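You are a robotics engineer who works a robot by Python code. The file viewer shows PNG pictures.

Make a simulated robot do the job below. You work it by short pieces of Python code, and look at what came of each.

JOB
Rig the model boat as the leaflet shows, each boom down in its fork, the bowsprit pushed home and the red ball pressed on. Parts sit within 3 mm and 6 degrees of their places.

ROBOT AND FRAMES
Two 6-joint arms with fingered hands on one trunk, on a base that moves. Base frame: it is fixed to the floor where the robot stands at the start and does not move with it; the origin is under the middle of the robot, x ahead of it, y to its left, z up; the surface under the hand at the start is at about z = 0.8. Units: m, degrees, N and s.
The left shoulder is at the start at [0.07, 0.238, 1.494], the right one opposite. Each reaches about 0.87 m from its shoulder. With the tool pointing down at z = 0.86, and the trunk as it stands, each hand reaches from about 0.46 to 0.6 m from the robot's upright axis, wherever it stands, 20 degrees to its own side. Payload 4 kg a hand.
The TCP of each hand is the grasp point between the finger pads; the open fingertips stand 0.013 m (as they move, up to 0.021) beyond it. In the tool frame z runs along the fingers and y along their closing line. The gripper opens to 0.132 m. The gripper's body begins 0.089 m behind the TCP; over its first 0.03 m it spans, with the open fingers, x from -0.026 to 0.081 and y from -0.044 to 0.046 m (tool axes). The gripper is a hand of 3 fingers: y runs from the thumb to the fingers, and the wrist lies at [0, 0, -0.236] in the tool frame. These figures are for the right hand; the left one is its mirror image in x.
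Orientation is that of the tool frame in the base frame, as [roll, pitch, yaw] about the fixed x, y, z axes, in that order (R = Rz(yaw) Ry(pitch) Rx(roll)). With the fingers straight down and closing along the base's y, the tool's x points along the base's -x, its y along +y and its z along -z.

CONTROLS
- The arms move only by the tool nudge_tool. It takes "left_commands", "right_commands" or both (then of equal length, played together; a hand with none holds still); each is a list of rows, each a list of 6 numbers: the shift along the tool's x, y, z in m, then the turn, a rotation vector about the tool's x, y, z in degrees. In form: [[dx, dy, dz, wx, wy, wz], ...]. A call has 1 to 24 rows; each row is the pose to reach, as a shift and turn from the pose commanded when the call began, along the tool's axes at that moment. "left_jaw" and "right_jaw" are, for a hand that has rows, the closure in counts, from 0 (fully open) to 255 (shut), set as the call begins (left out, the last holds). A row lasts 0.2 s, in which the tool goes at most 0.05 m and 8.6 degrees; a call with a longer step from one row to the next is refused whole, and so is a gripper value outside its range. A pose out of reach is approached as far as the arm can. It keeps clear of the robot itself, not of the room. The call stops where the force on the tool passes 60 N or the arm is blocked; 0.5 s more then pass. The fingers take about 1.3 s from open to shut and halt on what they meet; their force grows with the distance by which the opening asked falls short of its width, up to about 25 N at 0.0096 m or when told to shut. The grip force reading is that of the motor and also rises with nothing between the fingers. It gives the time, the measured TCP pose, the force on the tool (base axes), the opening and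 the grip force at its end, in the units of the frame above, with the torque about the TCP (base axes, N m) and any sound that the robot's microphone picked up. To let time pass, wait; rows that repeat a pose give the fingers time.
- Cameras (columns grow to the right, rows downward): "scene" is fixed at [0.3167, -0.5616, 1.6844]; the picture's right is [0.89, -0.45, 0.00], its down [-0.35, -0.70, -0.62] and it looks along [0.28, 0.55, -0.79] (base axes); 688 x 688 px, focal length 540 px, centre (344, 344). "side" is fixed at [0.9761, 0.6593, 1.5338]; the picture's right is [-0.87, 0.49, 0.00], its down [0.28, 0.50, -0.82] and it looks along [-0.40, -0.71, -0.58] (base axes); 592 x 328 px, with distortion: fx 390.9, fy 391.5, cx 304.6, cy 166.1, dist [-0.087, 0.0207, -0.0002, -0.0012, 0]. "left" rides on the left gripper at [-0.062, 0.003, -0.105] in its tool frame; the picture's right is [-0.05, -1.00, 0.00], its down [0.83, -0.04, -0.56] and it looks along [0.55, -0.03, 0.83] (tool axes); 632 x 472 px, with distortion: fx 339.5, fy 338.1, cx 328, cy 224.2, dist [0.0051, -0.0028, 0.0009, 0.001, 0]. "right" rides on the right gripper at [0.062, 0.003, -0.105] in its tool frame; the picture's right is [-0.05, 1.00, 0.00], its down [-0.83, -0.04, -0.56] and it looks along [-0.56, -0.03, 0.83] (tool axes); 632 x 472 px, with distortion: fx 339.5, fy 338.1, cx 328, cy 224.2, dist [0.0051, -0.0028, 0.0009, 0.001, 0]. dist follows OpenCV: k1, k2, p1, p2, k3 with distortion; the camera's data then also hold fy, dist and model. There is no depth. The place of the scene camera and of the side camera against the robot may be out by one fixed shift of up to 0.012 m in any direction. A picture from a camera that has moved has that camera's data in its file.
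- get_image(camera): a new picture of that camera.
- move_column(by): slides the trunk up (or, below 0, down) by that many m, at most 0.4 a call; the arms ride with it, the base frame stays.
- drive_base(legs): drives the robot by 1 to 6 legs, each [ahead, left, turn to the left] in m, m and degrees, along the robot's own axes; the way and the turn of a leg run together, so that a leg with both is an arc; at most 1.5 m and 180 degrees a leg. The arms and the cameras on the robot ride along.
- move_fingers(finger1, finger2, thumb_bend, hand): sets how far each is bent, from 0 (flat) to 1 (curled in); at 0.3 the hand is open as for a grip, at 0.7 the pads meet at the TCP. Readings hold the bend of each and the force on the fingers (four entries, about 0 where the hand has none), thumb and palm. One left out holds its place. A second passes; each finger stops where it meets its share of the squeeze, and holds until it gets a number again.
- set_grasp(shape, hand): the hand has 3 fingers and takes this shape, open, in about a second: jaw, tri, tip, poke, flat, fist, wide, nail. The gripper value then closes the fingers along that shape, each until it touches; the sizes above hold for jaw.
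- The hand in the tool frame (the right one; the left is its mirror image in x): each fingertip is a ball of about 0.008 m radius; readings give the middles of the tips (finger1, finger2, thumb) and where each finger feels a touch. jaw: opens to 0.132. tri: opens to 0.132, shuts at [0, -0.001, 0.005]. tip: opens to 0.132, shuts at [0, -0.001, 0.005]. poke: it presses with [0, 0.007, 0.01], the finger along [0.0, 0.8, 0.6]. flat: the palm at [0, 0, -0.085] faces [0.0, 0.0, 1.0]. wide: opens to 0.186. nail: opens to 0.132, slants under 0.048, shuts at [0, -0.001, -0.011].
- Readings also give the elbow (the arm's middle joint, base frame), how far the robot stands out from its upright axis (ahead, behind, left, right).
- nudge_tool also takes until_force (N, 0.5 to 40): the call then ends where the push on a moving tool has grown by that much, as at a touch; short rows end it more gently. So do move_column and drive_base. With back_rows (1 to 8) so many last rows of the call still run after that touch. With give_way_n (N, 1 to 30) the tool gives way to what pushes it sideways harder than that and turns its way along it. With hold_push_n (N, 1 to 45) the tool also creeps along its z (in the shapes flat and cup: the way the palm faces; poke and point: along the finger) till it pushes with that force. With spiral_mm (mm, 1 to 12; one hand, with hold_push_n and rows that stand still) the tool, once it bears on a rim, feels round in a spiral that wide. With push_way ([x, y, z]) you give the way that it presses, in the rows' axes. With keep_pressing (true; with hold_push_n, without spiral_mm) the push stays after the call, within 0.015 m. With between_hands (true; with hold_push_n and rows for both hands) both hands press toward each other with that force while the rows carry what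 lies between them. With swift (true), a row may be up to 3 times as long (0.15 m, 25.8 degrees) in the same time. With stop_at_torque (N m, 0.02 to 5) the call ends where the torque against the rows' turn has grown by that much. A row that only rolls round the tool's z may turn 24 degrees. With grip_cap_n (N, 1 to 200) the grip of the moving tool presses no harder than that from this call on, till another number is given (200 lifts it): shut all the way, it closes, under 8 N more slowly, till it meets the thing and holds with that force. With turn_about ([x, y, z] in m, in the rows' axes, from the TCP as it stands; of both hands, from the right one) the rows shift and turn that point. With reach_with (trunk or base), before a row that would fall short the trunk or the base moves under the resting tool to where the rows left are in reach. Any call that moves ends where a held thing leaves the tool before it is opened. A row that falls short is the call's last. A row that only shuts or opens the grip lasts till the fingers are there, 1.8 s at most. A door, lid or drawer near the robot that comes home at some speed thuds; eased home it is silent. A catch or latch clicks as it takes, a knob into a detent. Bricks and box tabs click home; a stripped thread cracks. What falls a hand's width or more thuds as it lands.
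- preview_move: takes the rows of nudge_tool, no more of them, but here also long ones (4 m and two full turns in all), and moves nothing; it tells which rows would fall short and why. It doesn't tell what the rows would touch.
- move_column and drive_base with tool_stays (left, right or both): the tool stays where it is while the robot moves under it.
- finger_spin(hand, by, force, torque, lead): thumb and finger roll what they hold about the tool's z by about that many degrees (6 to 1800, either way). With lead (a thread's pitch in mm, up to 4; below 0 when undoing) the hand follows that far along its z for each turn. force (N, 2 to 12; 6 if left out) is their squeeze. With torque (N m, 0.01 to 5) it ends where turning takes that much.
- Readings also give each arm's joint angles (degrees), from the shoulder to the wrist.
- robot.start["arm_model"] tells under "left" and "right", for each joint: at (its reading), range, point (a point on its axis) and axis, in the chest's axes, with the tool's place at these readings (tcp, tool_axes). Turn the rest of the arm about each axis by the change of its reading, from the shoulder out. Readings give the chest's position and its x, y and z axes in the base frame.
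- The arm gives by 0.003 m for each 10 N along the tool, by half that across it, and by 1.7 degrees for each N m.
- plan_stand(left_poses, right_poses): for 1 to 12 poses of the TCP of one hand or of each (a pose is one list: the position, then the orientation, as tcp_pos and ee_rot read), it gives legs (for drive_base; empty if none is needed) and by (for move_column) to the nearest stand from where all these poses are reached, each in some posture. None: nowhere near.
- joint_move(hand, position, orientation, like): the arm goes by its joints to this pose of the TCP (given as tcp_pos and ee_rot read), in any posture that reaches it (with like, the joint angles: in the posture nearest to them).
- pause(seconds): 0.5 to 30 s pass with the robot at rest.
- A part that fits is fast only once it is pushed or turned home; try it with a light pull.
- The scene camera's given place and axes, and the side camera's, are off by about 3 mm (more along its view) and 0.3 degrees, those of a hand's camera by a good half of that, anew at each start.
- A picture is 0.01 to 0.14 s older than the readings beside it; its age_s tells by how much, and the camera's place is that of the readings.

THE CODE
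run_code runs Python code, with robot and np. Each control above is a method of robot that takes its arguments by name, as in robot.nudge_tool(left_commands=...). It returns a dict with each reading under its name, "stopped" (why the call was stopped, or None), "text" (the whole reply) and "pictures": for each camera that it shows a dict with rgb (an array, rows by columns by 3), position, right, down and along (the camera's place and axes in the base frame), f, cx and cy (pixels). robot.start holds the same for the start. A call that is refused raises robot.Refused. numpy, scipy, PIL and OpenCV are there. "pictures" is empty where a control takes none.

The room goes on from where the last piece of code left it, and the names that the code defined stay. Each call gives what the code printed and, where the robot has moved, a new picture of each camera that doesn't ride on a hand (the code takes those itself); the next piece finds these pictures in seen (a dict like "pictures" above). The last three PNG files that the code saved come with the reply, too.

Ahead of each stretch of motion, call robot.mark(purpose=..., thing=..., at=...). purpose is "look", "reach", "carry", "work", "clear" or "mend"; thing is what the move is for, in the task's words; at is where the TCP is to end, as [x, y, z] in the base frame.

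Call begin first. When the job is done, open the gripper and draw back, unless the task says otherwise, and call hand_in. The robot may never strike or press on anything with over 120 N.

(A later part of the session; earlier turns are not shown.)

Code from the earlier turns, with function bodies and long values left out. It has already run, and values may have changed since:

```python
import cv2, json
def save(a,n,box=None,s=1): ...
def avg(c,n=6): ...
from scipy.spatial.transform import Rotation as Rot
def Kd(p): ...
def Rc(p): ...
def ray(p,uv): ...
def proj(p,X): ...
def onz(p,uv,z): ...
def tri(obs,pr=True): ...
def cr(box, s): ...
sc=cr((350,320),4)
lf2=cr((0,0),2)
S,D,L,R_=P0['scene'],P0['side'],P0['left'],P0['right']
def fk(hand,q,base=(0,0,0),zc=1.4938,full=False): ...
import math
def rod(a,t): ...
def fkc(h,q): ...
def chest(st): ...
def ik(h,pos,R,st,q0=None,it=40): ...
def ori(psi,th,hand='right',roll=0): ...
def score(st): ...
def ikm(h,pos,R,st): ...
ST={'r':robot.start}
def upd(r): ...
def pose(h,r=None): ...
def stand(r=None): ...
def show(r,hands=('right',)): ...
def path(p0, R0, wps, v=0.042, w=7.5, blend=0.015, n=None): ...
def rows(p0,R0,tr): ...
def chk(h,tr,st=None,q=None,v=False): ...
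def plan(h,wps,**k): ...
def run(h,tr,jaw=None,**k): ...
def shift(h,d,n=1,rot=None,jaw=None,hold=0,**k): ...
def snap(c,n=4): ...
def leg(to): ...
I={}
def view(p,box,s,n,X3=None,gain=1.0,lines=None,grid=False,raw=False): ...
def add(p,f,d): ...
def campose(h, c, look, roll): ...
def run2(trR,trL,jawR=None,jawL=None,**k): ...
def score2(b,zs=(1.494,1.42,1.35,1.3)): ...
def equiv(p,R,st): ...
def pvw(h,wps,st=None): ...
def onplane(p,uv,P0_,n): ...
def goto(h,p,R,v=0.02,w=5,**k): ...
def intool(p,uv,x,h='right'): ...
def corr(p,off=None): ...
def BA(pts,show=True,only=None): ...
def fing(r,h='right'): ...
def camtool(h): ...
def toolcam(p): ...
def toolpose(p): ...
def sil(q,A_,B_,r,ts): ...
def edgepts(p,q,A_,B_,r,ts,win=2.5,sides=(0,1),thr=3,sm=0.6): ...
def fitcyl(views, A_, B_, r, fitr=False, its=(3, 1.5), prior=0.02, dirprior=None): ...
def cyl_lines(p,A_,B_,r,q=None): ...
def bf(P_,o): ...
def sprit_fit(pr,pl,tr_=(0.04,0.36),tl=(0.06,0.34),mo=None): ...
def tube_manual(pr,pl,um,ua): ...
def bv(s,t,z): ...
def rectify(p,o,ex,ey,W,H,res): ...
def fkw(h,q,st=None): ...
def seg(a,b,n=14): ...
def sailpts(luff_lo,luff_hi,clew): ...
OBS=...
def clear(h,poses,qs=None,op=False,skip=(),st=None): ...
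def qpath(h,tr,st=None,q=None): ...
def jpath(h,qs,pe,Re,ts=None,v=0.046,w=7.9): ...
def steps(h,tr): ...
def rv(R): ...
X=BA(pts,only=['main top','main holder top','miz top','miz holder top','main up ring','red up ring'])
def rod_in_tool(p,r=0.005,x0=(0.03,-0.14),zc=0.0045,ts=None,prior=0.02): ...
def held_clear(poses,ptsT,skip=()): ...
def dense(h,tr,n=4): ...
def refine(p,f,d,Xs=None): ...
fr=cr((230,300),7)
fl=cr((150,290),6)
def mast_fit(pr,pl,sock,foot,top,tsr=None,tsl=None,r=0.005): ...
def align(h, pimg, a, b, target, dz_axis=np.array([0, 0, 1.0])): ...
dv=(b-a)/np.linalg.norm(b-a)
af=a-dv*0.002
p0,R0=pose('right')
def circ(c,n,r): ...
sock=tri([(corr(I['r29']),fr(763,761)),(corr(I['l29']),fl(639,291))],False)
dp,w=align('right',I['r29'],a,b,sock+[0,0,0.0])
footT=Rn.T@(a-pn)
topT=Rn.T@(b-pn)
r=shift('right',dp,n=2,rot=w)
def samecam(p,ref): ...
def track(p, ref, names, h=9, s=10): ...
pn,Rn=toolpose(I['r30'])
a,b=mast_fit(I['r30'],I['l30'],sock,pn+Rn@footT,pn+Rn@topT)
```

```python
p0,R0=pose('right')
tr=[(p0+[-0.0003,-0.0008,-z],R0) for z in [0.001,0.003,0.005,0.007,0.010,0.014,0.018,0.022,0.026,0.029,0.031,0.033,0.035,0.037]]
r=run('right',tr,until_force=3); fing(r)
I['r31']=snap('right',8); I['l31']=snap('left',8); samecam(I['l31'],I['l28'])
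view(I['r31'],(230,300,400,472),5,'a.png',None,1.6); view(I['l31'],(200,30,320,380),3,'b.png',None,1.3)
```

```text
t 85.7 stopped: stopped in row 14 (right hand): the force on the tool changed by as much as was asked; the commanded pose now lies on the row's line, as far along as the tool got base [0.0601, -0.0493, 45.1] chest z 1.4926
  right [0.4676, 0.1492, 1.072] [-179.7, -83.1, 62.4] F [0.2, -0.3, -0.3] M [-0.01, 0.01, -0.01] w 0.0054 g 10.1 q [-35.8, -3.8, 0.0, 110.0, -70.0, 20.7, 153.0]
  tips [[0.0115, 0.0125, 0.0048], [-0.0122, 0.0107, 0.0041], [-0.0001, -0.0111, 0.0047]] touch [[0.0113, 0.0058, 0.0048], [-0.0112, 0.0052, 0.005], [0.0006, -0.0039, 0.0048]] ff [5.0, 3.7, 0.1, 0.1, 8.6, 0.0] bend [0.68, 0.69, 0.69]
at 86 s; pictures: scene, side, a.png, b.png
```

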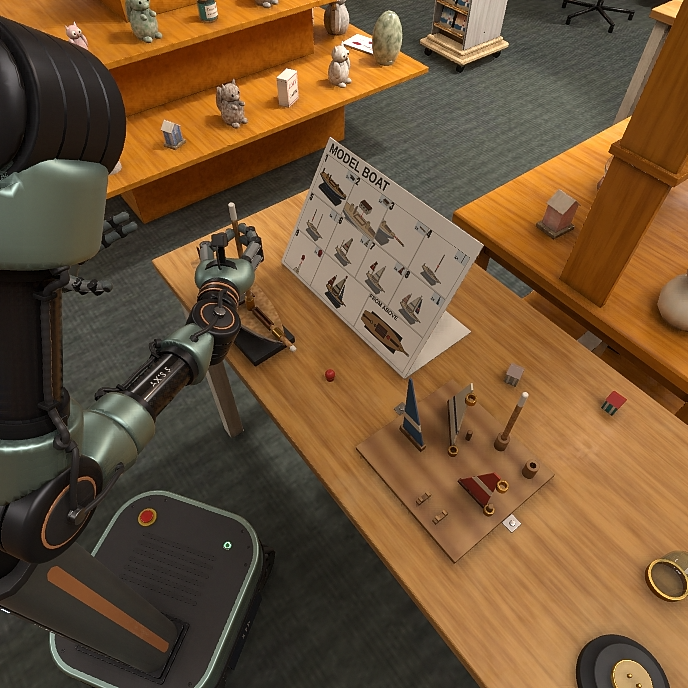

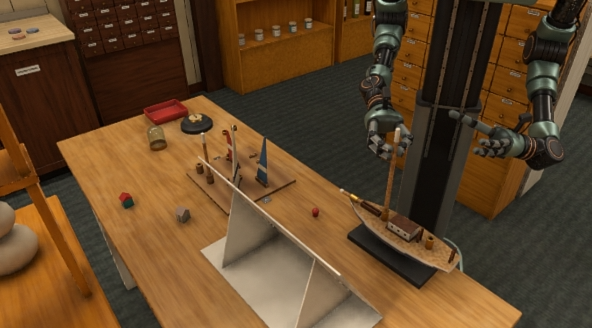

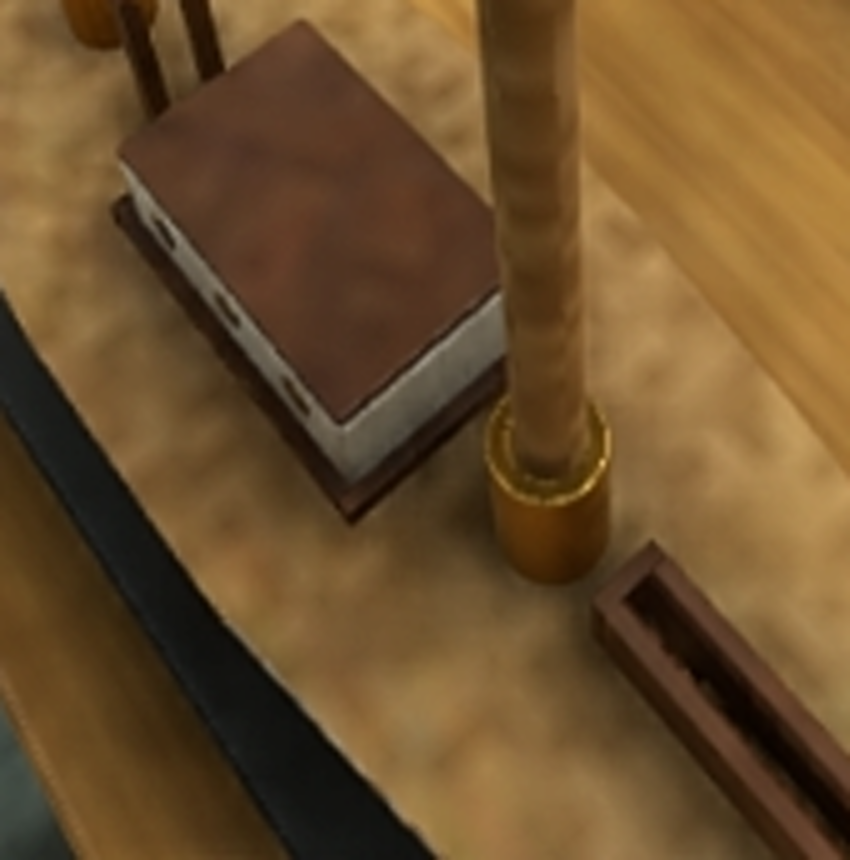

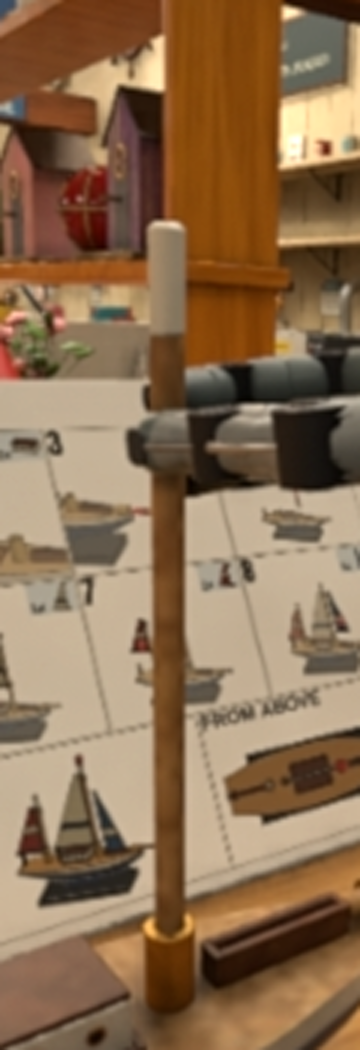

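```python
robot.mark(purpose='clear',thing='tall mast',at=[0.447,0.11,1.077])
p0,R0=pose('right')
tr=[(p0,R0),(p0,R0),(p0-R0[:,2]*0.015,R0),(p0-R0[:,2]*0.035,R0),(p0-R0[:,2]*0.045,R0)]
r=run('right',tr,jaw=190)
I['r32']=snap('right',8); I['l32']=snap('left',8); samecam(I['l32'],I['l28'])
track(I['r32'],I['r30'],['sock miz','roofAF','roofAN','frame3','frame4','slotAF','slotAN','forkM1'])
a,b=mast_fit(I['r32'],I['l32'],sock,sock+[0,0,0.004],sock+[0,0,0.22],tsr=np.linspace(0.03,0.95,40),tsl=np.linspace(0.03,0.95,40))
print('top',b-sock)
OBS['mainmast']=seg(sock,b,20)
view(I['r32'],(0,0,632,472),2,'a.png',list(X.values()),1.3,lines=cyl_lines(I['r32'],a,b,0.005))
mz=X['miz top'].copy(); qn=ST['r']['right_joint angles']
for T in [(0.14,-0.22,32),(0.14,-0.2,35),(0.16,-0.22,30),(0.12,-0.22,36)]:
    print(T,[(lambda o:(o[0].round().astype(int).tolist(),int(o[1])))(ik('right',p,ori(*o_),(*T,zc),[-20,20,0,70,-20,50,120])) for p,o_,zc in [((0.762,-0.29,0.959),(70,2),1.42),((0.74,-0.33,1.09),(60,2),1.493)]])
for C in [(0.0,0.05,50),(0.0,0.08,48),(-0.02,0.06,47)]:
    print(C,[(lambda o:(o[0].round().astype(int).tolist(),int(o[1])))(ik('right',p,ori(*o_),(*C,1.493),[-20,0,0,100,-20,30,110])) for p,o_ in [((0.438,0.273,1.031),(55,2)),((0.438,0.273,1.072),(55,2)),((0.38,0.2,1.075),(55,2))]])
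```

```text
t 88.2 stopped: None base [0.0601, -0.0493, 45.1] chest z 1.4926
  right [0.4454, 0.1087, 1.0792] [-179.9, -83.0, 62.7] F [-0.2, -0.5, -0.2] M [-0.01, -0.01, -0.02] w 0.0325 g 0.1 q [-43.5, -0.8, 0.0, 114.3, -58.0, 21.5, 143.2]
  tracked ['roofAF', 'frame3', 'frame4', 'slotAF', 'slotAN', 'forkM1']
  refine right [ 0.21 -0.14  0.76] [0.   0.03 0.  ] res [-0.2  0.5  0.4 -0.9 -0.1  0.9 -0.   1.1 -0.3 -0.7  0.5 -0.4]
  fit n [73, 79] mad px 0.18 r 5.0
  foot-sock [-0.07 -0.07  4.  ] lean deg [ 0.24 -0.17]
top [ 0.0008 -0.0007  0.22  ]
(0.14, -0.22, 32) [([-5, 35, 0, 56, -32, 64, 145], 27), ([-29, 47, 0, 83, -2, 45, 132], 37)]
(0.14, -0.2, 35) [([-10, 39, 0, 55, -24, 66, 141], 29), ([-36, 52, 0, 81, 10, 49, 124], 30)]
(0.16, -0.22, 30) [([-7, 33, 0, 60, -35, 62, 145], 26), ([-29, 46, 0, 86, -6, 44, 133], 36)]
(0.12, -0.22, 36) [([-6, 38, 0, 52, -27, 66, 142], 26), ([-32, 51, 0, 80, 7, 47, 127], 34)]
(0.0, 0.05, 50) [([-29, -4, 0, 94, -18, 23, 102], 4), ([-32, -5, 0, 104, -26, 17, 110], 3), ([-47, -5, 0, 110, -20, 26, 104], 3)]
(0.0, 0.08, 48) [([-31, -2, 0, 95, -19, 25, 106], 6), ([-35, -2, 0, 105, -27, 19, 113], 6), ([-49, -1, 0, 110, -17, 28, 104], 7)]
(-0.02, 0.06, 47) [([-26, -2, 0, 93, -24, 23, 109], 6), ([-29, -3, 0, 103, -34, 17, 119], 6), ([-45, -2, 0, 109, -22, 25, 109], 7)]
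at 88 s; pictures: scene, side, a.png
```

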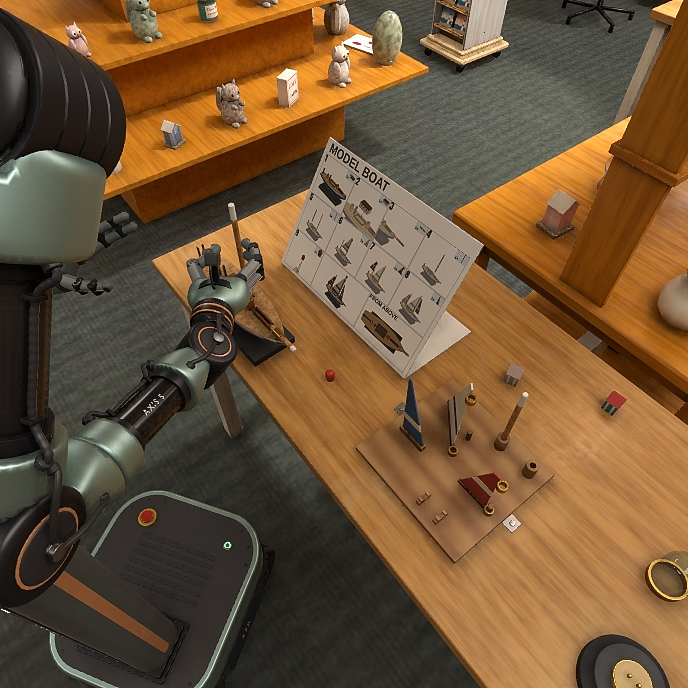

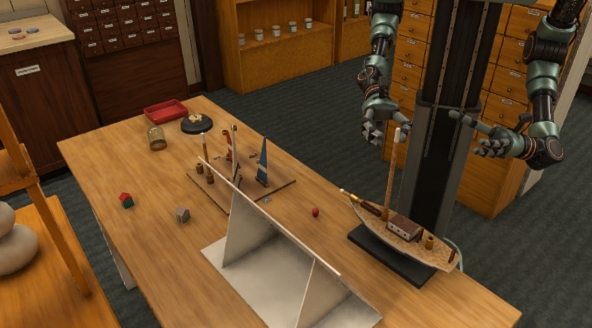

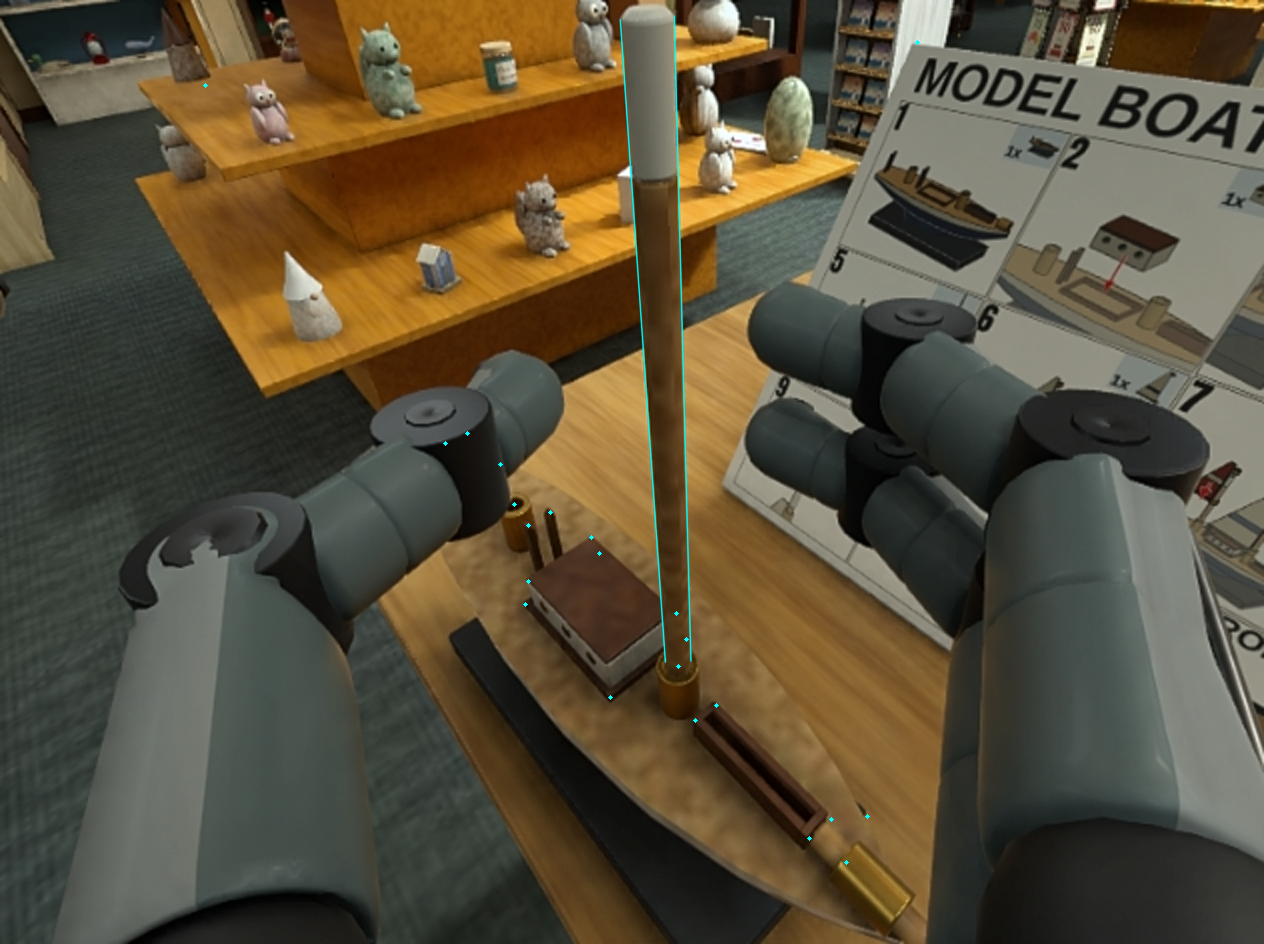

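```python
def drive_sim(to,heldT=None,opL=True,skip=()):
    st0=stand(); lg=leg(to); out={'right':[],'left':[]}; sts=[]
    for t in np.linspace(0,1,25):
        th=math.radians(lg[2]*t); d=np.array(lg[:2])*t
        if abs(th)>1e-4: d=np.array([[math.sin(th),-(1-math.cos(th))],[1-math.cos(th),math.sin(th)]])/th@d
        xy=np.array(st0[:2])+rod((0,0,1),math.radians(st0[2]))[:2,:2]@d; st=(xy[0],xy[1],st0[2]+lg[2]*t,st0[3]); sts.append(st)
        o,Rch=chest(st0); o2,Rch2=chest(st); M=Rch2@Rch.T
        for h in out: p,R=pose(h); out[h].append((o2+M@(p-o),M@R))
    print('drive',np.round(lg,3),'right end',out['right'][-1][0],'left end',out['left'][-1][0])
    clear('right',out['right'],skip=skip); clear('left',out['left'],op=opL,skip=skip)
    if heldT is not None: held_clear(out['right'],heldT,skip=skip)
T=(0.14,-0.22,32); drive_sim(T)
```

```text
drive [ -0.044  -0.184 -13.1  ] right end [ 0.5511 -0.1534  1.0792] left end [ 0.4028 -0.0489  1.0876]
  clear mm {'mainmast': (32, 0, 0)}
  clear mm {'mainmast': (67, 13, 16)}
at 88 s; pictures: none, as the robot has not moved
```

```python
Rz_=ori(70,1.5); mzg=np.array([mz[0],mz[1],0.959]); pz=mzg-Rz_[:,2]*0.0045
robot.mark(purpose='reach',thing='short mast',at=pz.round(4).tolist())
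r=upd(robot.drive_base(legs=[leg(T)])); show(r,('right','left'))
hov=pz-Rz_[:,2]*0.04+[0,0,0.073]
tr=plan('right',[((0.66,-0.25,1.085),ori(56,3)),((0.735,-0.32,1.07),ori(68,2)),(hov,Rz_)],blend=0.015)
qs=qpath('right',tr); chk('right',tr); clear('right',tr,qs)
st2=(*stand()[:3],stand()[3]-0.073); tr3=[(hov-[0,0,0.073],Rz_),(pz,Rz_)]; clear('right',tr3,qpath('right',tr3,st2,qs[-1]),st=st2)
pv=robot.preview_move(right_commands=rows(*pose('right'),tr))['text']; print(pv[:200])
```

```text
t 90.3 stopped: None base [0.1366, -0.2193, 32.2] chest z 1.4918
  right [0.5515, -0.153, 1.078] [-179.1, -83.1, 49.0] F [-0.4, -0.3, 1.0] M [0.0, 0.01, 0.01] w 0.0326 g 0.0 q [-43.4, -0.8, 0.0, 114.1, -58.0, 21.5, 143.2]
  left [0.4041, -0.0484, 1.088] [0.5, 71.1, -37.3] F [0.4, -0.4, -0.2] M [-0.03, -0.01, 0.0] w 0.1319 g 0.0 q [-23.0, -3.6, 0.0, 84.6, 112.9, -82.2, -33.8]
right 9 margins [14, 25, 27, 29, 32, 37, 31, 30, 29] maxstep 17 q end [ -9.  38.   0.  54. -27.  68. 142.] elbow [ 0.4208 -0.5538  1.2383] wrist [ 0.6675 -0.55    1.0394]
  clear mm {'mizmast': (48, 8, 0), 'mainsail': (53, 3, 2), 'red': (67, 8, 11)}
  clear mm {'mizmast': (-15, 1, 0), 'mainsail': (34, 1, 6), 'red': (7, 1, 7)}
every row is in reach
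right fingertips at the last pose, as now bent (base frame): [[0.774, -0.33, 1.045], [0.774, -0.33, 1.021], [0.726, -0.313, 1.033]]
at 90 s; pictures: scene, side
```

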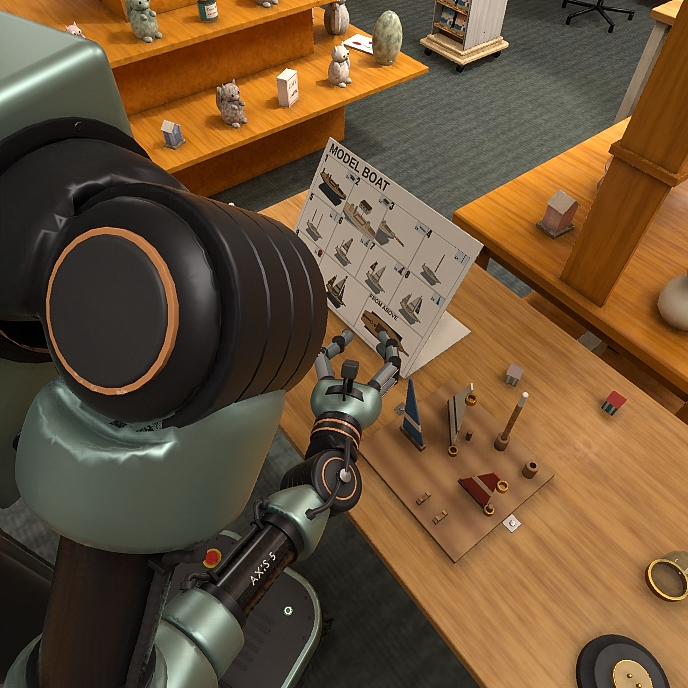

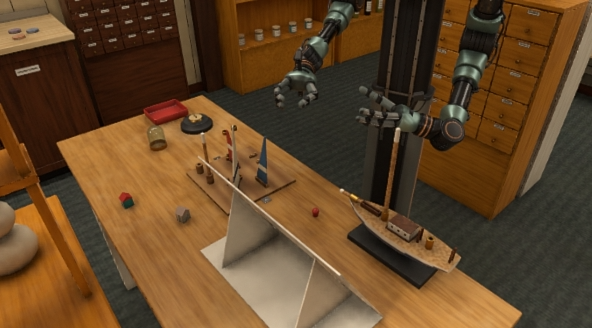

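```python
print('jar',onz(corr(S),(667,578),0.84),onz(corr(D),(156,137),0.84))
Rz_=ori(76,1.5); pz=mzg-Rz_[:,2]*0.0045; hov=pz-Rz_[:,2]*0.04+[0,0,0.073]
tr=plan('right',[((0.66,-0.25,1.085),ori(58,3)),((0.738,-0.32,1.07),ori(73,2)),(hov,Rz_)],blend=0.015)
qs=qpath('right',tr); chk('right',tr); clear('right',tr,qs)
tr3=[(hov-[0,0,0.073],Rz_),(pz,Rz_)]; clear('right',tr3,qpath('right',tr3,st2,qs[-1]),st=st2)
pv=robot.preview_move(right_commands=rows(*pose('right'),tr))['text']; print(pv[:100])
if 'fall short' not in pv:
    r=run('right',tr,jaw=200)
    r=upd(robot.move_column(by=-0.073)); show(r)
    I['r33']=snap('right',8)
    view(I['r33'],(0,0,632,472),2,'a.png',list(X.values()),1.3)
```

```text
jar [ 0.8384 -0.5817  0.84  ] [ 0.8564 -0.5802  0.84  ]
right 9 margins [15, 26, 28, 30, 33, 33, 27, 27, 19] maxstep 17 q end [ -1.  38.   0.  44. -35.  78. 144.] elbow [ 0.4501 -0.5337  1.2384] wrist [ 0.6955 -0.5585  1.0395]
  clear mm {'mizmast': (48, 8, 0), 'mainsail': (52, 3, 2)}
  clear mm {'mizmast': (-15, 1, 0), 'mainsail': (39, 1, 3), 'red': (18, 1, 7)}
every row is in reach
right fingertips at the last pose, as now bent (base frame): [[0.779, -0.328, 
t 92.6 stopped: None base [0.1365, -0.2192, 32.2] chest z 1.4917
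  right [0.7539, -0.3284, 1.0331] [-173.6, -88.8, 69.7] F [0.1, 0.3, 0.2] M [-0.06, -0.01, 0.0] w 0.0296 g 0.2 q [-1.3, 37.6, 0.0, 44.3, -34.4, 78.3, 143.9]
t 94.0 stopped: None base [0.1365, -0.2193, 32.2] chest z 1.4186
  right [0.7552, -0.3291, 0.9603] [-174.7, -88.6, 70.7] F [-0.6, -0.6, -0.1] M [0.03, 0.02, 0.0] w 0.0296 g 0.1 q [-1.5, 37.8, 0.0, 44.7, -34.3, 77.9, 144.1]
at 94 s; pictures: scene, side, a.png
```

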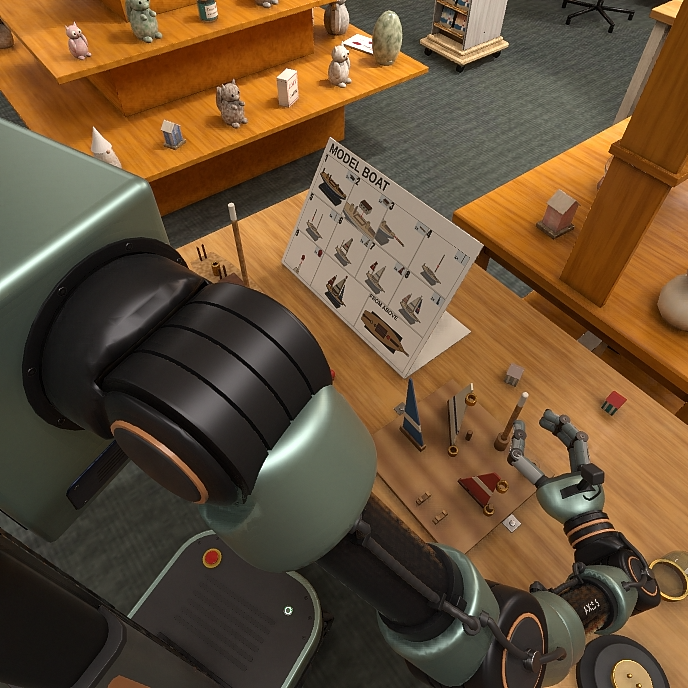

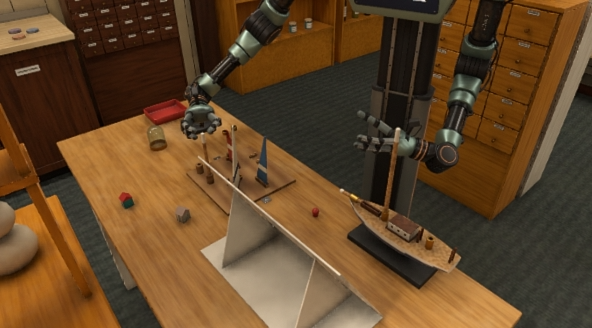

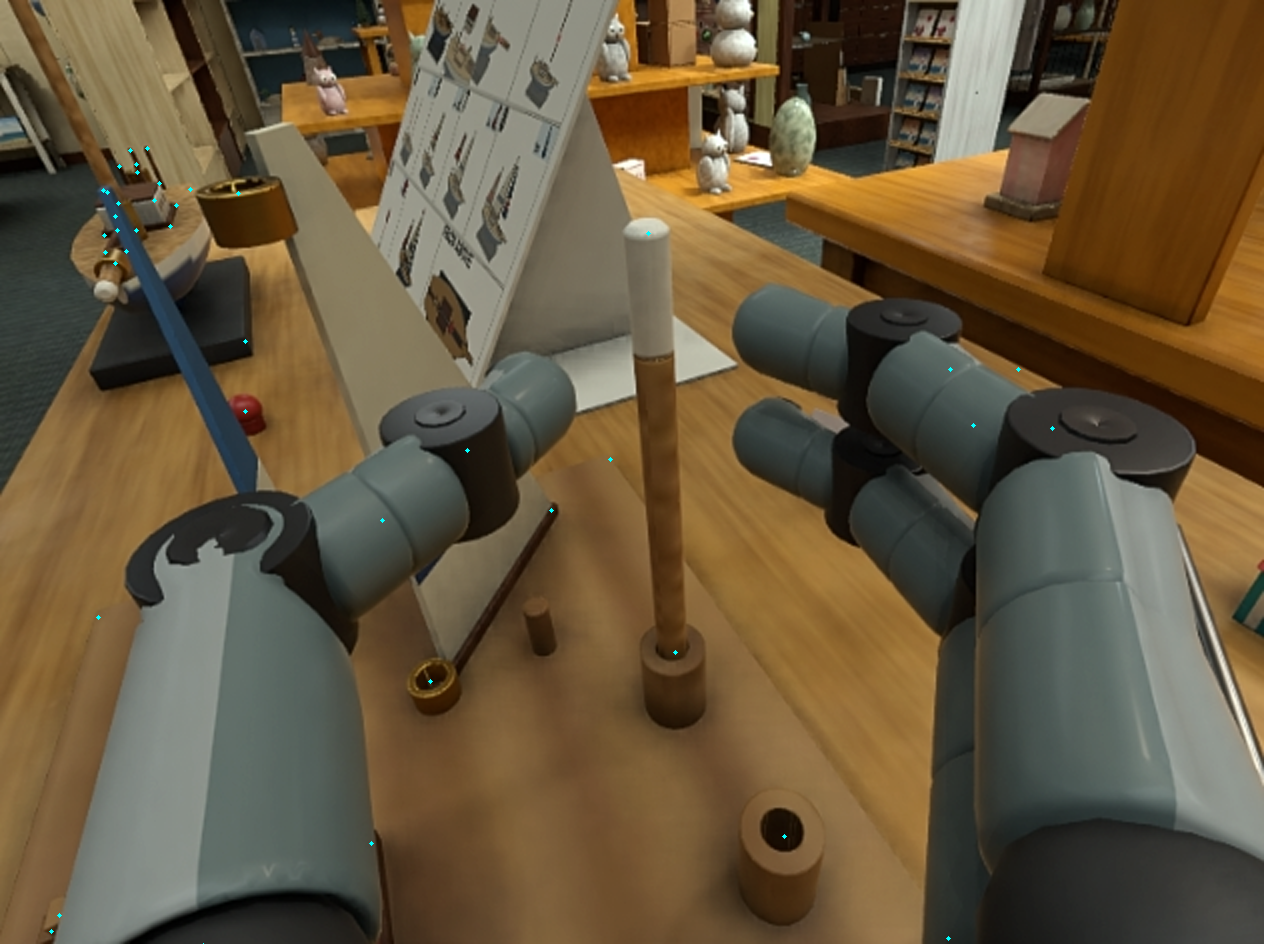

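```python
view(I['r33'],(85,50,165,135),10,'a.png',None,1.6); view(I['r33'],(190,240,300,370),8,'b.png',None,1.8)
add(I['r33'],lf2,{'miz top':(647,229),'miz holder top':(672,653),'main holder top':(782,831),'jib top':(108,189),'board corner far left':(607,458),'ball':(245,411)})
mzh=X['miz holder top']
refine(I['r33'],lf2,{'miz holder top':(672,653),'main holder top':(782,831),'jib top':(108,189),'board corner far left':(607,458),'ball':(245,411)})
a,b,rr,_=fitcyl([(I['r33'],corr(I['r33']),np.linspace(0.05,0.75,30),(0,1)),(I['r24'],corr(I['r24']),np.linspace(0.08,0.55,20),(0,1)),(I['r2'],corr(I['r2']),np.linspace(0.1,0.75,20),(0,1))],mzh,mz,0.005,fitr=True,its=(3,1.5)); print(a,b)
pn,Rn=toolpose(I['r33']); mg=a+(b-a)*(pn[2]-a[2])/(b[2]-a[2]); mT=Rn.T@(mg-pn); print('in tool',mT,pn,pose('right')[0],Rn.T@((b-a)/np.linalg.norm(b-a)))
```

```text
refine right [-0.16  0.65 -1.47] [ 0.07  0.09 -0.12] res [ 1.2 -1.7 -0.3  0.1 -0.7  0.4  1.   0.4  0.1 -0.5]
  fit n [59, 40, 35] mad px 0.11 r 4.87
[ 0.7635 -0.285   0.8378] [ 0.7631 -0.2857  0.9782]
in tool [ 0.001  -0.0015  0.0443] [ 0.7539 -0.3289  0.9606] [ 0.7552 -0.3291  0.9603] [ 0.9996 -0.0013 -0.0274]
at 94 s; pictures: a.png, b.png
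```

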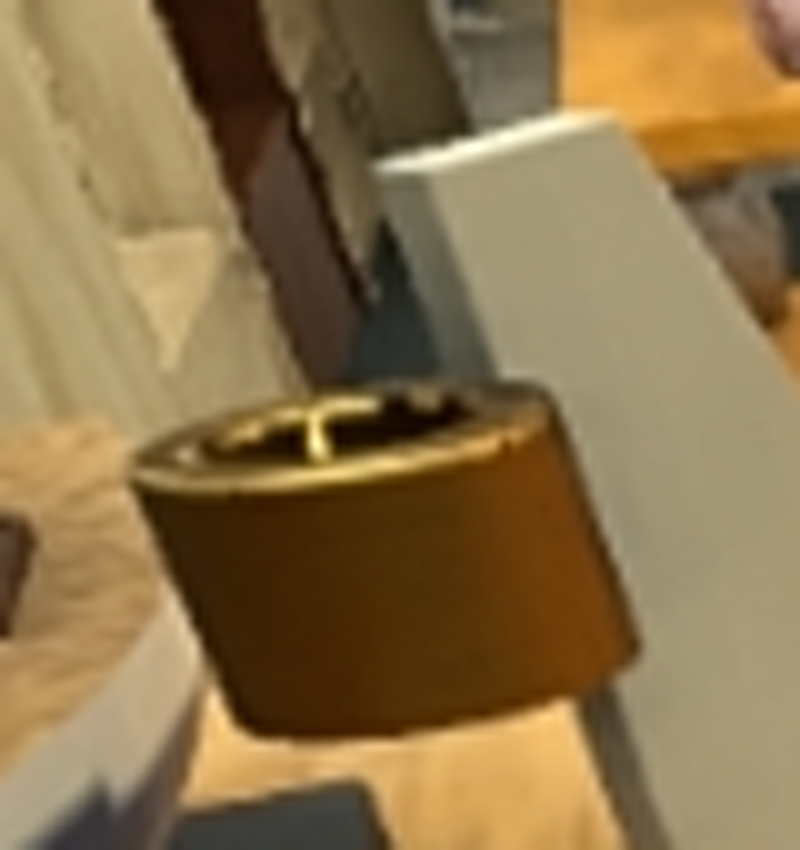

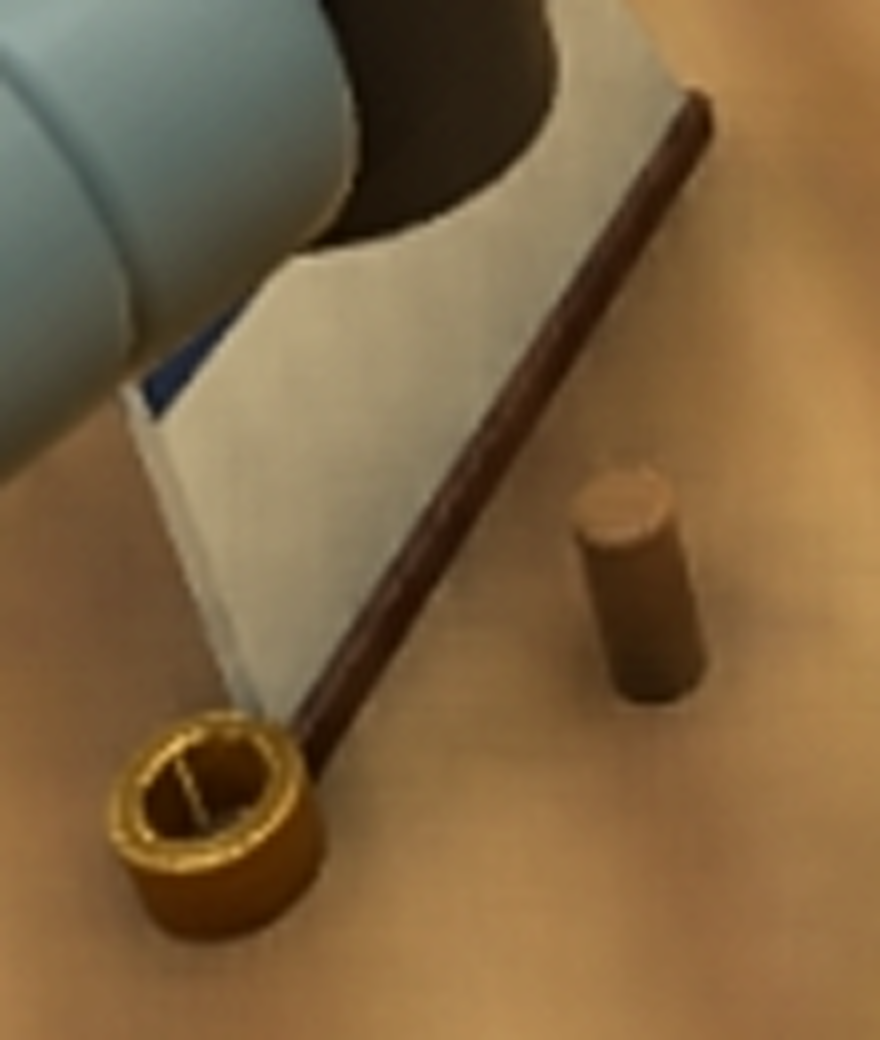

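```python
add(I['r33'],cr((85,50),10),{'main up ring':(340,437)}); add(I['r33'],cr((190,240),8),{'main low ring':(207,790),'main boom end':(697,103),'peg':(626,507)})
add(I['r24'],lf2,{'peg':(381,787)}); add(S,sc,{'peg':(479,448)})
p0,R0=pose('right'); Rn2=ori(76,0.3)
r=goto('right',p0+R0@np.array([-0.0015,-0.001,0.0395]),Rn2,v=0.015,jaw=205)
I['r34']=snap('right',6)
pn,Rn=toolpose(I['r34']); mg=a+(b-a)*(pn[2]-a[2])/(b[2]-a[2]); print('in tool',Rn.T@(mg-pn),pose('right')[1].T@(mg-pose('right')[0]))
aa,bb=rod_in_tool(I['r34'],r=0.00487,x0=(-0.015,-0.11),zc=0.005,ts=np.linspace(0,1,40)); print(aa,bb)
view(I['r34'],(150,0,500,472),2,'a.png',None,1.2)
```

```text
t 95.7 stopped: None base [0.1365, -0.2193, 32.2] chest z 1.4186
  right [0.7606, -0.2901, 0.9568] [167.7, -89.6, 88.2] F [0.0, 0.1, -0.2] M [-0.02, -0.03, -0.01] w 0.0247 g 0.1 q [1.7, 34.3, 0.0, 45.0, -37.5, 75.4, 144.4]
in tool [ 0.     -0.0005  0.0039] [-0.0006  0.0014  0.005 ]
  fit n [79] mad px 0.09 r 4.87
[-0.015   0.0002  0.0024] [-0.11   -0.0003  0.0079]
at 96 s; pictures: scene, side, a.png
```

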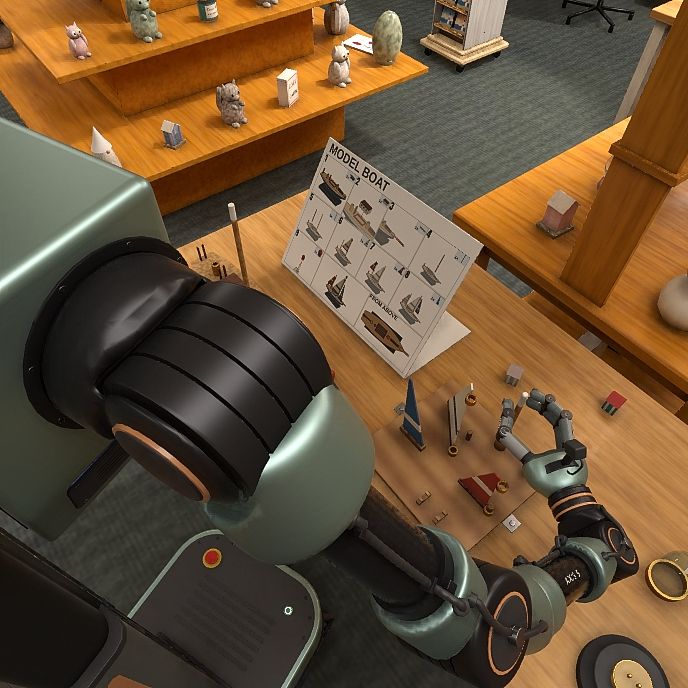

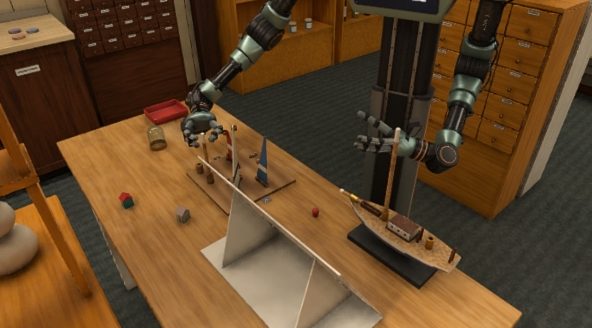

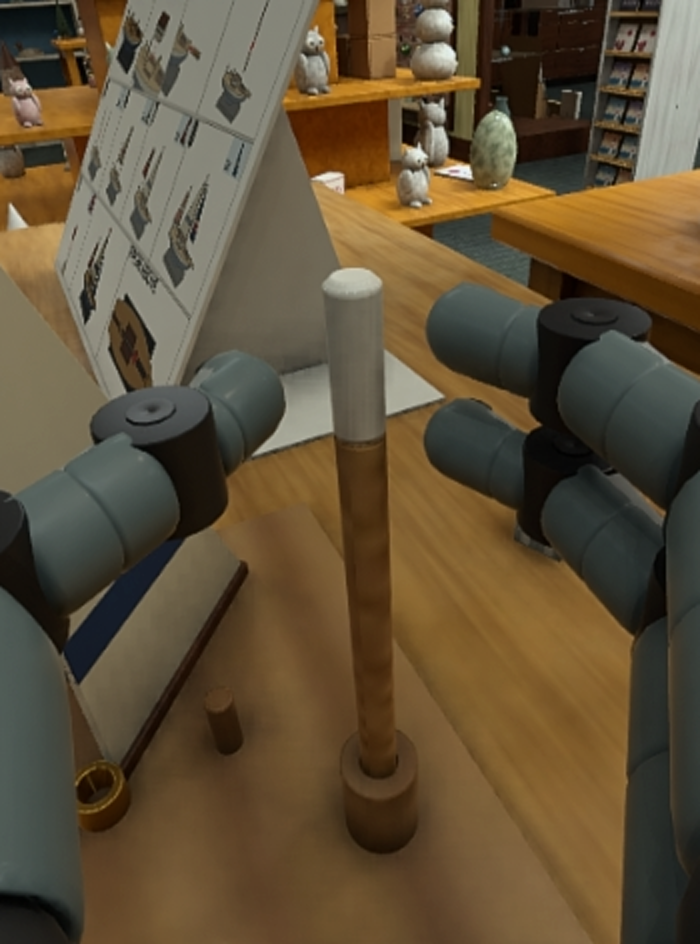

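```python
r=shift('right',(0,0,0),jaw=255,grip_cap_n=11); fing(r)
zgrip2=r['right_tcp_pos'][2]
robot.mark(purpose='carry',thing='short mast',at=[0.438,0.273,1.029])
r=upd(robot.move_column(by=0.073,until_force=4)); show(r); fing(r)
I['r35']=snap('right',6)
print(rod_in_tool(I['r35'],r=0.00487,x0=(-0.025,-0.14),zc=0.005,ts=np.linspace(0,1,40)))
view(I['r35'],(150,0,500,472),2,'a.png',None,1.2)
OBS.pop('mizmast')
footT=np.array([-(zgrip2-0.809),0,0.0055]); heldT=seg(footT,(0.02,0,0.005),20)
C=(0.0,0.07,48); stC=(*C,1.493)
pD,RD=equiv((0.375,0.19,1.075),ori(56,0.5),stC); print(pD,np.degrees(np.arctan2(RD[1,2],RD[0,2])))
tr=plan('right',[((0.752,-0.315,1.075),ori(68,0.5)),((0.72,-0.33,1.095),ori(55,0.5)),((0.65,-0.325,1.095),ori(36,0.5)),((0.57,-0.29,1.085),ori(30,0.5)),((0.55,-0.24,1.078),ori(36,0.5)),(pD,RD)],blend=0.012)
qs=qpath('right',tr); chk('right',tr); clear('right',tr,qs); held_clear(dense('right',tr),heldT); print(np.array(qs).round().tolist())
print(robot.preview_move(right_commands=rows(*pose('right'),tr))['text'][:200])
```

```text
t 97.0 stopped: None base [0.1365, -0.2193, 32.2] chest z 1.4186
  right [0.7606, -0.2902, 0.9568] [167.3, -89.5, 88.7] F [-0.1, -0.7, 0.0] M [0.04, 0.01, 0.01] w 0.0048 g 10.4 q [1.7, 34.3, 0.0, 45.0, -37.5, 75.4, 144.4]
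  tips [[0.0117, 0.0103, 0.0058], [-0.0127, 0.0106, 0.005], [-0.0004, -0.0119, 0.0039]] touch [[0.0111, 0.0045, 0.0051], [-0.0125, 0.0034, 0.0034], [0.0002, -0.0063, 0.0036]] ff [3.6, 2.5, 0.0, 0.0, 6.3, 0.1] bend [0.69, 0.68, 0.68]
t 102.1 stopped: None base [0.1365, -0.2193, 32.2] chest z 1.4917
  right [0.7622, -0.29, 1.0296] [169.3, -89.5, 86.6] F [0.4, 0.1, 0.3] M [0.02, 0.04, 0.03] w 0.0038 g 10.7 q [1.5, 34.3, 0.0, 45.4, -37.4, 75.2, 144.5]
  tips [[0.0117, 0.0103, 0.0058], [-0.0124, 0.0095, 0.0043], [-0.0004, -0.0119, 0.0039]] touch [[0.0115, 0.0045, 0.0047], [-0.0118, 0.0048, 0.0042], [0.0002, -0.005, 0.0042]] ff [5.8, 5.1, 0.0, 0.1, 11.0, 0.0] bend [0.69, 0.69, 0.68]
  fit n [79] mad px 0.08 r 4.87
(array([-0.025 , -0.0003,  0.0025]), array([-0.14  ,  0.0016,  0.0052]))
[ 0.53   -0.2059  1.0737] 40.2
right 12 margins [27, 30, 38, 29, 23, 20, 17, 15, 14, 14, 10, 8] maxstep 17 q end [-49.  -1.   0. 109. -18.  31. 104.] elbow [ 0.1306 -0.4945  1.2604] wrist [ 0.3495 -0.3585  1.0758]
  clear mm {'mainsail': (54, 0, 3)}
  held clear mm {'mainsail': (48, 22), 'red': (50, 21)}
[[-5.0, 37.0, 0.0, 55.0, -32.0, 69.0, 145.0], [-18.0, 42.0, 0.0, 71.0, -18.0, 56.0, 142.0], [-28.0, 46.0, 0.0, 82.0, -3.0, 46.0, 131.0], [-37.0, 47.0, 0.0, 92.0, 14.0, 40.0, 115.0], [-43.0, 43.0, 0.0, 99.0, 28.0, 36.0, 99.0], [-46.0, 37.0, 0.0, 105.0, 37.0, 34.0, 84.0], [-49.0, 29.0, 0.0, 109.0, 37.0, 32.0, 77.0], [-51.0, 19.0, 0.0, 111.0, 29.0, 31.0, 77.0], [-52.0, 10.0, 0.0, 111.0, 17.0, 31.0, 81.0], [-50.0, 5.0, 0.0, 110.0, 1.0, 30.0, 92.0], [-50.0, 1.0, 0.0, 109.0, -12.0, 30.0, 101.0], [-49.0, -1.0, 0.0, 109.0, -18.0, 31.0, 104.0]]
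every row is in reach
right fingertips at the last pose, as now bent (base frame): [[0.541, -0.21, 1.086], [0.54, -0.211, 1.062], [0.525, -0.195, 1.074]]
at 102 s; pictures: scene, side, a.png
```

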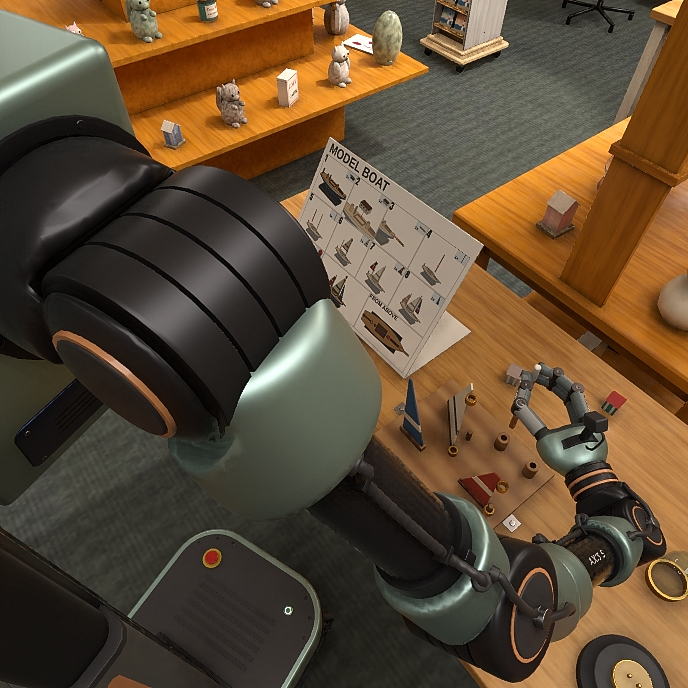

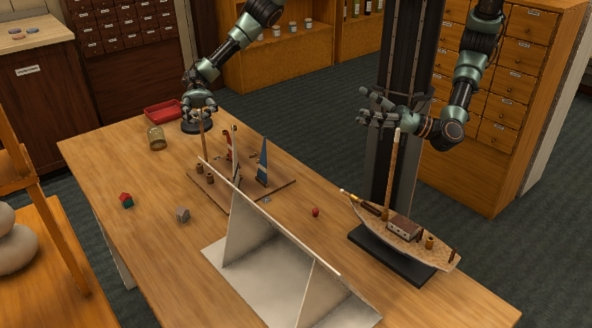

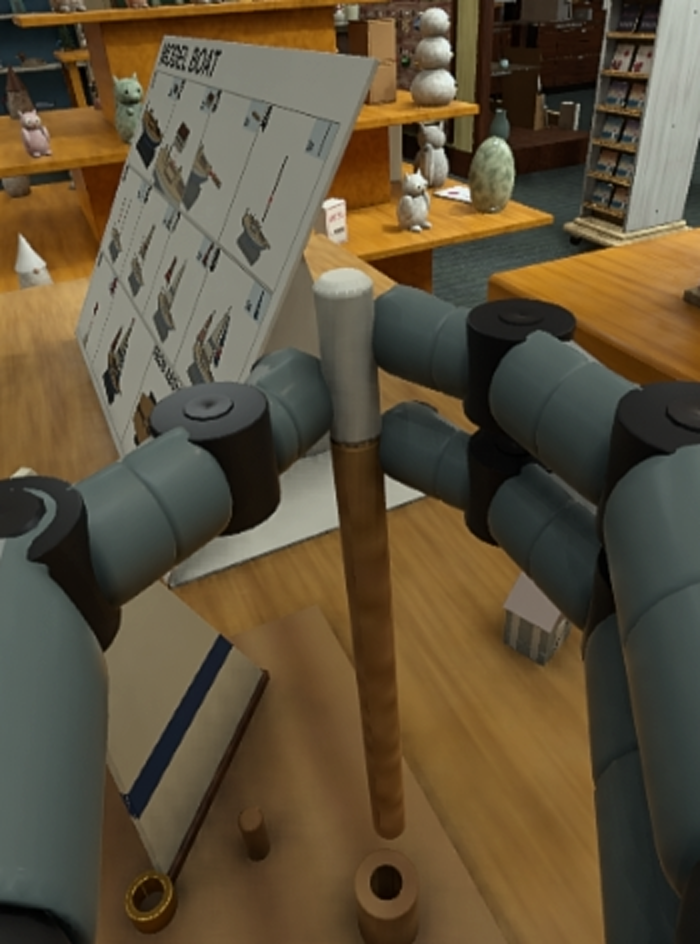

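```python
r=run('right',tr); fing(r)
drive_sim(C,heldT)
```

```text
t 105.5 stopped: None base [0.1365, -0.2192, 32.2] chest z 1.4915
  right [0.5297, -0.2061, 1.0753] [147.0, -89.6, 73.4] F [0.2, -0.9, -0.2] M [-0.01, -0.02, -0.04] w 0.0039 g 11.4 q [-49.9, -1.6, 0.0, 109.3, -18.2, 31.3, 104.4]
  tips [[0.0121, 0.0092, 0.0063], [-0.0124, 0.0095, 0.0043], [0.0005, -0.0108, 0.0039]] touch [[0.0112, 0.0045, 0.0036], [-0.0115, 0.0053, 0.0033], [0.0002, -0.005, 0.0021]] ff [5.6, 4.9, 0.1, 0.0, 9.9, 0.0] bend [0.69, 0.69, 0.68]
drive [ 0.082  0.31  15.8  ] right end [0.3748 0.1897 1.0753] left end [0.2107 0.3069 1.0879]
  clear mm {'mainmast': (47, 20, 0)}
  clear mm {'mainmast': (60, 7, 16)}
  held clear mm {'boat': (39, 17), 'mainmast': (54, 20)}
at 106 s; pictures: scene, side
```

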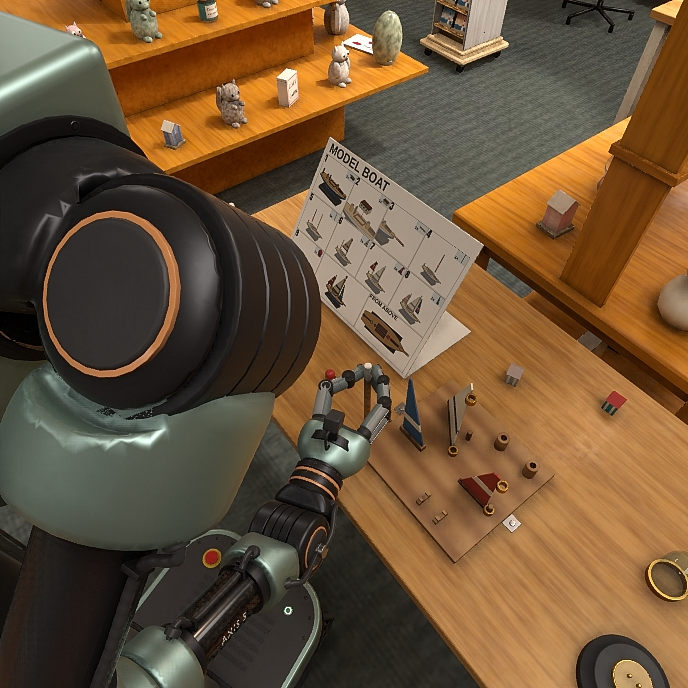

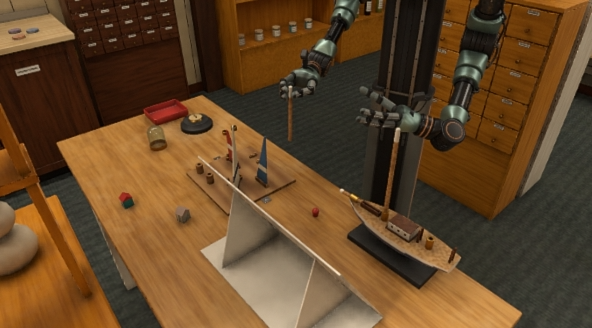

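```python
I['r36']=snap('right',6); I['l36']=snap('left',6); I['s36']=snap('scene',8); I['d36']=snap('side',8)
print(rod_in_tool(I['r36'],r=0.00487,x0=(-0.025,-0.14),zc=0.003,ts=np.linspace(0,1,40)))
pn,Rn=toolpose(I['r36'])
a,b,rr,_=fitcyl([(I[k],corr(I[k]),np.linspace(0.05,0.7,20),(0,1)) for k in ('r36','s36','d36')],pn+Rn@footT,pn+Rn@np.array([0.02,0,0.003]),0.00487,its=(4,2,1.5)); print(Rn.T@(a-pn),Rn.T@(b-pn))
save(np.hstack([view(I[k],(250,110,410,260),3,None,None,1.3) for k in ('r34','r35','r36')]),'a.png')
```

```text
fit n [79] mad px 0.09 r 4.87
(array([-0.025 ,  0.0001,  0.001 ]), array([-0.14  ,  0.0027,  0.0061]))
  fit n [39, 34, 40] mad px 0.19 r 4.87
[-0.1478  0.0028  0.0077] [ 0.02   -0.0011  0.0056]
at 106 s; pictures: a.png
```

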